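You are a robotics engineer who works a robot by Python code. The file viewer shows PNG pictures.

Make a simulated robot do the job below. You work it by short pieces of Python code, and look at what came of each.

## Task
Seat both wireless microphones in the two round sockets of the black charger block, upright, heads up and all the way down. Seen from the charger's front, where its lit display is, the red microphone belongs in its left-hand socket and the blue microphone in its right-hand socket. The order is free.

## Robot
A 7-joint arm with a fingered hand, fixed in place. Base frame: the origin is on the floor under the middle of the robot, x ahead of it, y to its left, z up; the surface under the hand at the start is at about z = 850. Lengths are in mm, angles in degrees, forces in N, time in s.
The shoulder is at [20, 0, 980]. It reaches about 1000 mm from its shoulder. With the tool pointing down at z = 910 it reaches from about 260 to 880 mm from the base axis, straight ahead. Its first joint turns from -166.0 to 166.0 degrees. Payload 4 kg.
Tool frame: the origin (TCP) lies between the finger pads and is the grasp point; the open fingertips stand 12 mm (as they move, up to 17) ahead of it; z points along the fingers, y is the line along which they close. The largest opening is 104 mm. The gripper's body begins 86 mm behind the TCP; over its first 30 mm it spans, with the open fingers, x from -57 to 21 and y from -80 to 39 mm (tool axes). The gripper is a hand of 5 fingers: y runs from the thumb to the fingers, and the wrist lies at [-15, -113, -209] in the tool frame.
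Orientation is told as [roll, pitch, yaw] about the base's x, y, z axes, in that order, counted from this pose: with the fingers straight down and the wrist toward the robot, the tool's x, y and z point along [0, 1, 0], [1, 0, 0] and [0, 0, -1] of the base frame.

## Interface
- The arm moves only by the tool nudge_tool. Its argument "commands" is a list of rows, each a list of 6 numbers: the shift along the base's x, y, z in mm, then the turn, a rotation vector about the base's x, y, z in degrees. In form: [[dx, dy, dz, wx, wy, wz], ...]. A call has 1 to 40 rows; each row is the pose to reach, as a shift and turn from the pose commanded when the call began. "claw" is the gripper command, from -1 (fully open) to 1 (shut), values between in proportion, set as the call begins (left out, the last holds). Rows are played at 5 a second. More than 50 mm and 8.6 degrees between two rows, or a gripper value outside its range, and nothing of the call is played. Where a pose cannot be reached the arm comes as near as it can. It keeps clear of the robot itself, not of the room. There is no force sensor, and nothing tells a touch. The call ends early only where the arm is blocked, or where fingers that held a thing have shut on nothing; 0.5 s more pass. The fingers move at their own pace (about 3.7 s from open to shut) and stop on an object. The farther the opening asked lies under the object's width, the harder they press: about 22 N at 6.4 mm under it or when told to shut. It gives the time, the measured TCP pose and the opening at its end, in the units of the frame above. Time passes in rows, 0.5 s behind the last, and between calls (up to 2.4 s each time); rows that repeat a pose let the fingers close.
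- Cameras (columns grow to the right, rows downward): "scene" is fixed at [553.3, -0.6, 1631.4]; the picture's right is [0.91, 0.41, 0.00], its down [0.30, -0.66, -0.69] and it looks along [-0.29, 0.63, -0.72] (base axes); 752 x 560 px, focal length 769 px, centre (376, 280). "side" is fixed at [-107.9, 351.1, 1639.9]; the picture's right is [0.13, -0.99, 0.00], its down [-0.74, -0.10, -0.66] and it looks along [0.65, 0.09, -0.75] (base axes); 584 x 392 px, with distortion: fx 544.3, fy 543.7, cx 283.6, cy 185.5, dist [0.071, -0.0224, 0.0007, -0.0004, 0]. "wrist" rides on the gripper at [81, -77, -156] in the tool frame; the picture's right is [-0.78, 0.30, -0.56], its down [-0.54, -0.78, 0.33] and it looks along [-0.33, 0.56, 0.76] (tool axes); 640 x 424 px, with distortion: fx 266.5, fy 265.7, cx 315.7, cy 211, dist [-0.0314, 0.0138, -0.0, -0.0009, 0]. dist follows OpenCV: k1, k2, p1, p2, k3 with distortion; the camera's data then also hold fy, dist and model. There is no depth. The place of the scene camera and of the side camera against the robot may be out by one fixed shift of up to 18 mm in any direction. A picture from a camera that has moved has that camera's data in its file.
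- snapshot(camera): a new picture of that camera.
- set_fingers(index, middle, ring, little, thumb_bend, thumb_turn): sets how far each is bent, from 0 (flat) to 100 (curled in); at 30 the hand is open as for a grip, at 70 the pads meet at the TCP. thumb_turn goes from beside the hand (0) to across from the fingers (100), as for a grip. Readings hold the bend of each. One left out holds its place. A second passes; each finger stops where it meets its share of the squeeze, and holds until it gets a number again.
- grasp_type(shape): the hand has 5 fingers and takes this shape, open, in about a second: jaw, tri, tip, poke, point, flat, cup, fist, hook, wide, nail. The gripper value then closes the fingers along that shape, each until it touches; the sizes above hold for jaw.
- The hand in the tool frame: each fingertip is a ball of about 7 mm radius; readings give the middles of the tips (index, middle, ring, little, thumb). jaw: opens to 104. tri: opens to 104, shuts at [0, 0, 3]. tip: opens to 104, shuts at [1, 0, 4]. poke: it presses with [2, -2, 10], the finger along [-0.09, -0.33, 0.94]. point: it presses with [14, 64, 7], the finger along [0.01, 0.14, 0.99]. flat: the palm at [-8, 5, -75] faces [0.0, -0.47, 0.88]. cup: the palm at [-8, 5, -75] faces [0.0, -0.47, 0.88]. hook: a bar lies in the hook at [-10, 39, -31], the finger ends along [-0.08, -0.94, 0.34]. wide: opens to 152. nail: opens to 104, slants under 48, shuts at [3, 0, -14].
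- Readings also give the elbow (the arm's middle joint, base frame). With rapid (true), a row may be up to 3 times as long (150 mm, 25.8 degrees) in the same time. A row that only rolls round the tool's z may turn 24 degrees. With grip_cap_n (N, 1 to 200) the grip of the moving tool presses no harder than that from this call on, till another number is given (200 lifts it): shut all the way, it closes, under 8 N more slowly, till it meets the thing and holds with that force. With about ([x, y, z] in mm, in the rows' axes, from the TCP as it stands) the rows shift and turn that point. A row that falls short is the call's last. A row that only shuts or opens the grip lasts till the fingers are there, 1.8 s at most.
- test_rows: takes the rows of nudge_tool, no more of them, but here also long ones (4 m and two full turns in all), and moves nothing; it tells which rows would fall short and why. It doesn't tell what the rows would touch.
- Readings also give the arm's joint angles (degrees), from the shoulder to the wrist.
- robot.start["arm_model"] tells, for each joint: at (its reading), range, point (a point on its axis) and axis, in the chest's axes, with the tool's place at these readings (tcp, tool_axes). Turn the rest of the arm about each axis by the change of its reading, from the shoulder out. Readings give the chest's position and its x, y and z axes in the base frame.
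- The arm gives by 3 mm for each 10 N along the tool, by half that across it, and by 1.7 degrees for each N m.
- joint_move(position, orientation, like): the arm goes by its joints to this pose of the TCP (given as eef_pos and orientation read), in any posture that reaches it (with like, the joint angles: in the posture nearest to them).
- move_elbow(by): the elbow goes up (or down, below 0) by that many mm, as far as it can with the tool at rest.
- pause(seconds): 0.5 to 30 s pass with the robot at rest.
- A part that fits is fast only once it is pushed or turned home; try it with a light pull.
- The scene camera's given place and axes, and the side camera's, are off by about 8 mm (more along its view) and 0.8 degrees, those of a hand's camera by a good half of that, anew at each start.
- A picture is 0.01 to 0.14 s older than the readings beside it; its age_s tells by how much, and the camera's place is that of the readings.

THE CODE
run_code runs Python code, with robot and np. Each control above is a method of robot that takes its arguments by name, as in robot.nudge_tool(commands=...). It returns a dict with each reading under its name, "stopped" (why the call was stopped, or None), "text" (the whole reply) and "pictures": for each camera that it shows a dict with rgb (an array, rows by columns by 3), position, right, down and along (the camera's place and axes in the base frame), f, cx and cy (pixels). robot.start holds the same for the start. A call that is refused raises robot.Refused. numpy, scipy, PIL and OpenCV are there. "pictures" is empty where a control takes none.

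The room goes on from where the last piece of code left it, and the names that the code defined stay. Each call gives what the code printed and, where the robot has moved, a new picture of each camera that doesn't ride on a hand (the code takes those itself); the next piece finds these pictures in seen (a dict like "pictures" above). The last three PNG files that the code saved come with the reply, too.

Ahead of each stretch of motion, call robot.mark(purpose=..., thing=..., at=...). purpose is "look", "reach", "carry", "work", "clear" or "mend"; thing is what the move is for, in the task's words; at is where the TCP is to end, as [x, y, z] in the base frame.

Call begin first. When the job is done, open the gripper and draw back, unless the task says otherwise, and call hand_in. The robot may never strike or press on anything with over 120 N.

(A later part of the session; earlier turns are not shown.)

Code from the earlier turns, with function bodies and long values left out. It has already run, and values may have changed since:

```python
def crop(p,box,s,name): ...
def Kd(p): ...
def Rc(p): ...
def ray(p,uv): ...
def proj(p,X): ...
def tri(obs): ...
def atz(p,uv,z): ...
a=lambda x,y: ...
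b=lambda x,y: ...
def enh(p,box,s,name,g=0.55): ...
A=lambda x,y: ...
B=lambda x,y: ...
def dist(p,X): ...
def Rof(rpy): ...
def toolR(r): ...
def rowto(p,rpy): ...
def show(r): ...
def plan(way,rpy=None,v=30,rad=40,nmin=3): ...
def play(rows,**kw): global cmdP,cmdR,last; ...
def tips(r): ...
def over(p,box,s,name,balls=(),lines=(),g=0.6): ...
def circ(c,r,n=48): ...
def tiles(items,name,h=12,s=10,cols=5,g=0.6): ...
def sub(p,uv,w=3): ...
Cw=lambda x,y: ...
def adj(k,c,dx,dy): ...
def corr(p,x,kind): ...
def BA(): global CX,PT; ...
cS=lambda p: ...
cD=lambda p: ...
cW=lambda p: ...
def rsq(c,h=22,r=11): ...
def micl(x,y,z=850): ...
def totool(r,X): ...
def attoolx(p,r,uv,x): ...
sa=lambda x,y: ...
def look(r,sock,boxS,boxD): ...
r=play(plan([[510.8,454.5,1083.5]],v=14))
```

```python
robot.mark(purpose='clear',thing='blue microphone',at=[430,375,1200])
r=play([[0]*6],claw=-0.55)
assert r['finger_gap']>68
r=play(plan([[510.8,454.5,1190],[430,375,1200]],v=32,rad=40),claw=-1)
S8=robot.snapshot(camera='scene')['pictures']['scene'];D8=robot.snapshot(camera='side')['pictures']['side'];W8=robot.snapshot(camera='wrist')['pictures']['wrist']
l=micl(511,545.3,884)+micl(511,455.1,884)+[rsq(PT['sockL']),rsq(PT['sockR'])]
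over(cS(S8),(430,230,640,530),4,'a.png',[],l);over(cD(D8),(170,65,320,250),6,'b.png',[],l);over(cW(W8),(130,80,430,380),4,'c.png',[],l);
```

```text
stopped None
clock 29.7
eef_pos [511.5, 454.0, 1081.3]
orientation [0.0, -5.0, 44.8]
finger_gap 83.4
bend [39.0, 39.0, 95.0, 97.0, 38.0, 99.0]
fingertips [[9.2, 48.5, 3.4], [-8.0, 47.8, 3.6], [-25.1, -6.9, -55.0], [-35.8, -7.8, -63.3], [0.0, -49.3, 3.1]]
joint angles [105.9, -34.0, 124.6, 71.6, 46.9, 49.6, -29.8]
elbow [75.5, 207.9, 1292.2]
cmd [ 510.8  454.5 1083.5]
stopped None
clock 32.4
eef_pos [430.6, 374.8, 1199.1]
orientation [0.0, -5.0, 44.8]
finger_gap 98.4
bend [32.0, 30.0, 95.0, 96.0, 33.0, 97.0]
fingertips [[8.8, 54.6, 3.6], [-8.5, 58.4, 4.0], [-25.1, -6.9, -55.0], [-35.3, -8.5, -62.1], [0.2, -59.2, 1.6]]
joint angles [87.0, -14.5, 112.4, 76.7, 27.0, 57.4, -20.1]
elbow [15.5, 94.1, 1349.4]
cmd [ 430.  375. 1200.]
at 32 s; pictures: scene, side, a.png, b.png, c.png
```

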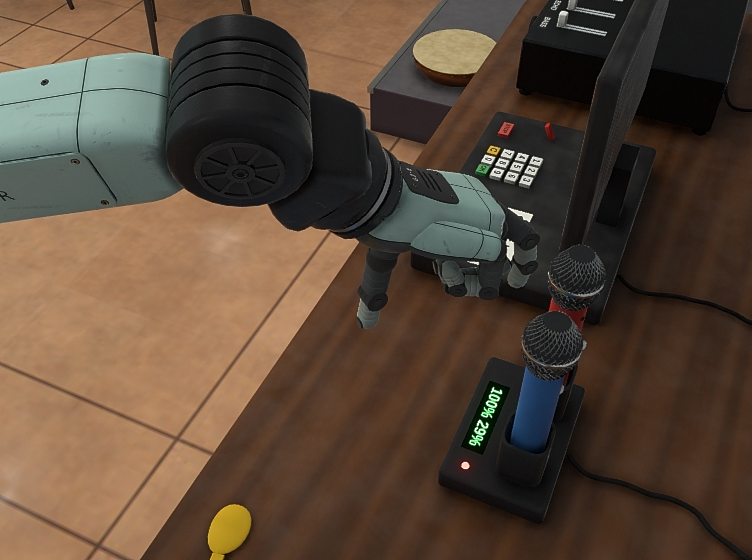

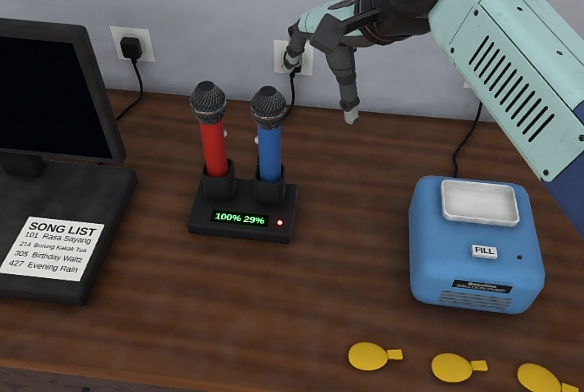

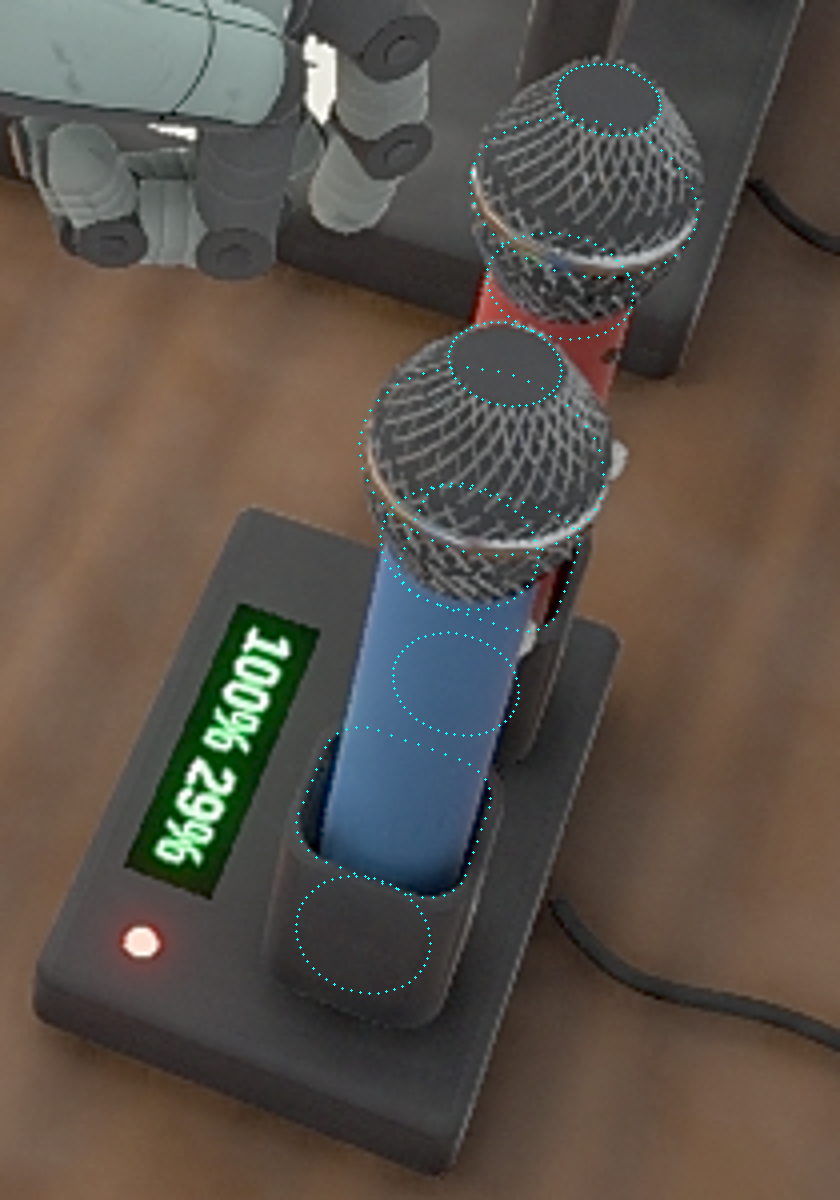

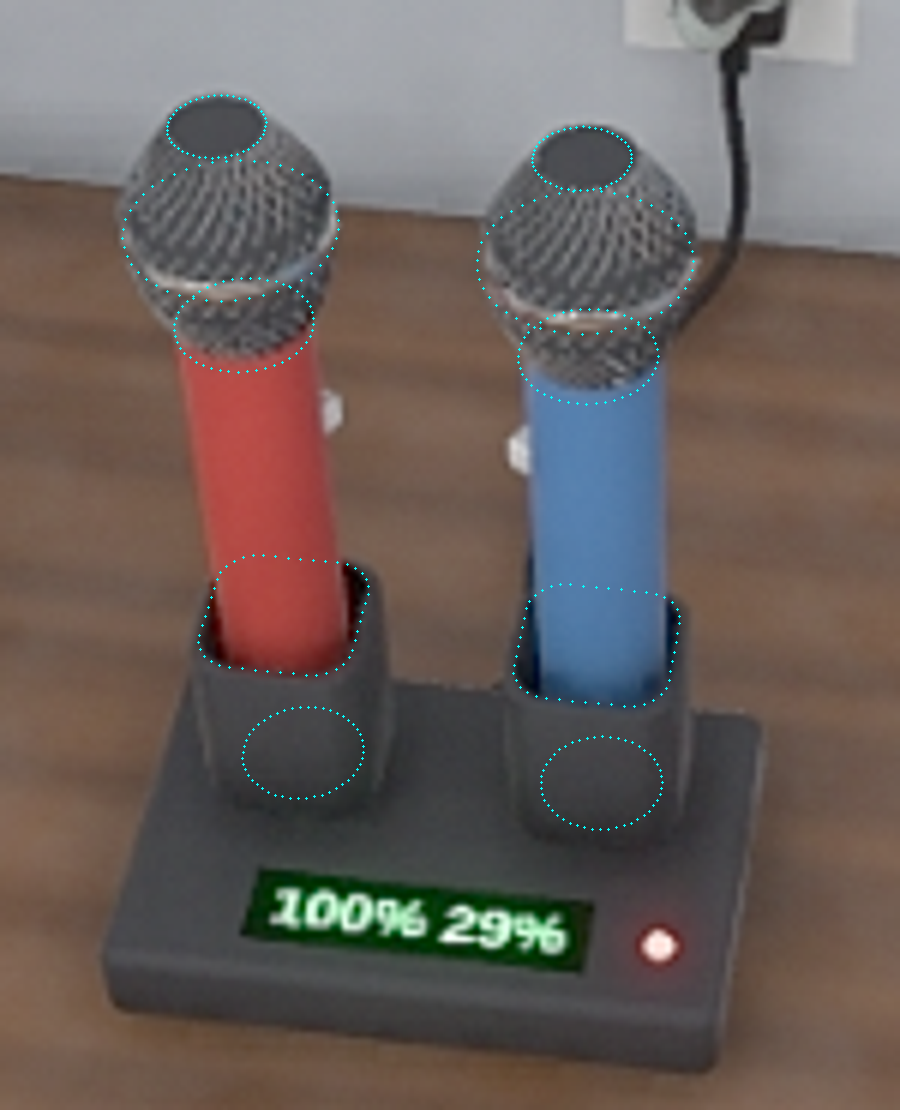

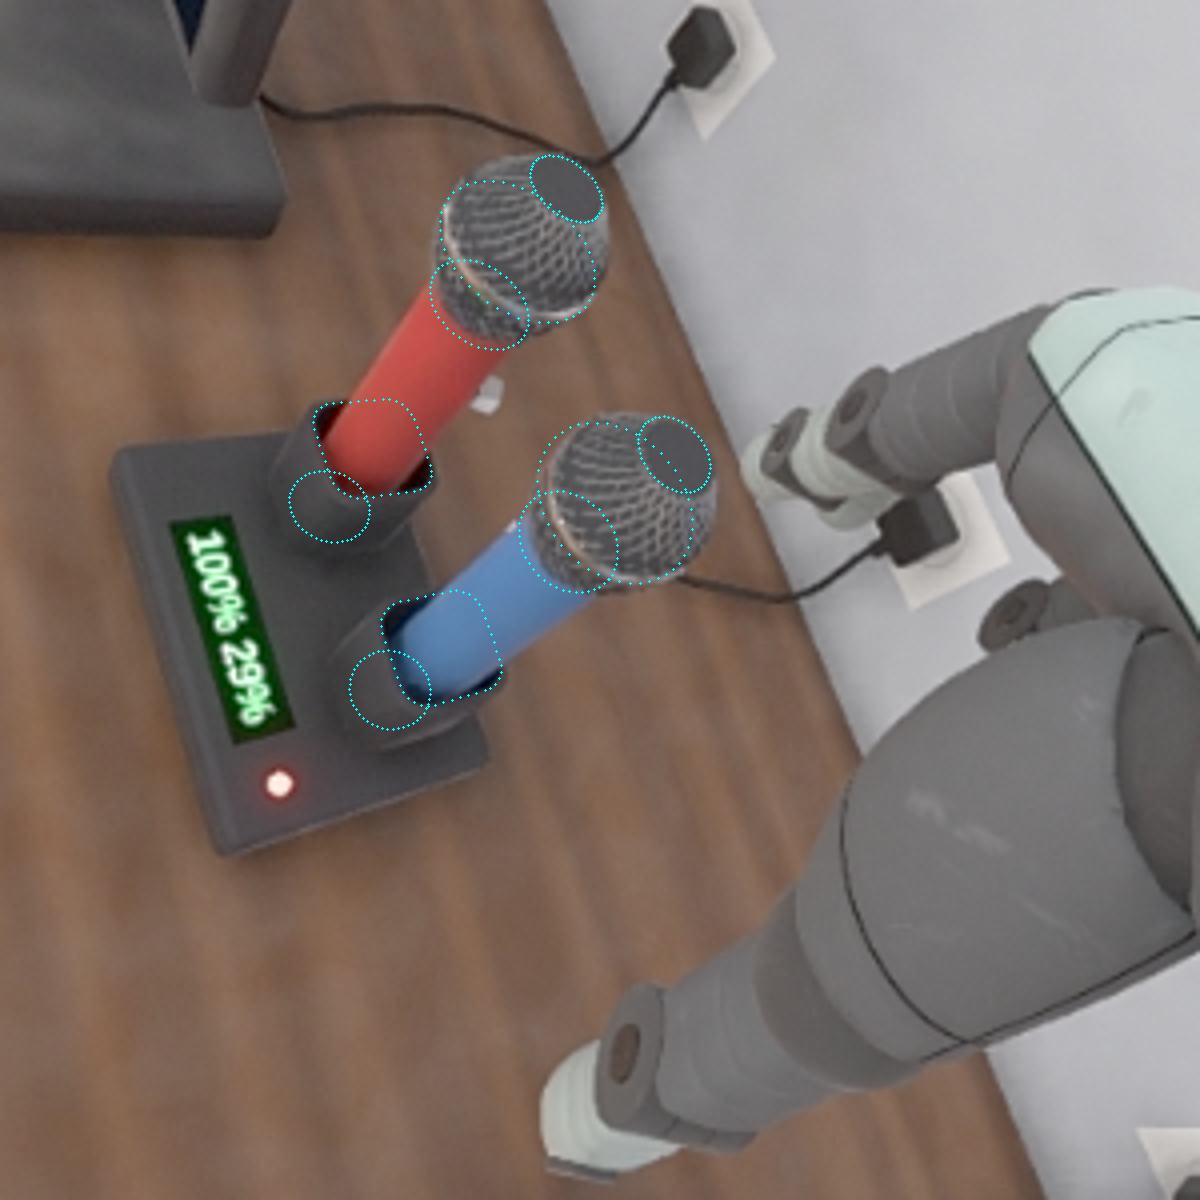

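Request:
hand_in()

```text
Handed in.
```

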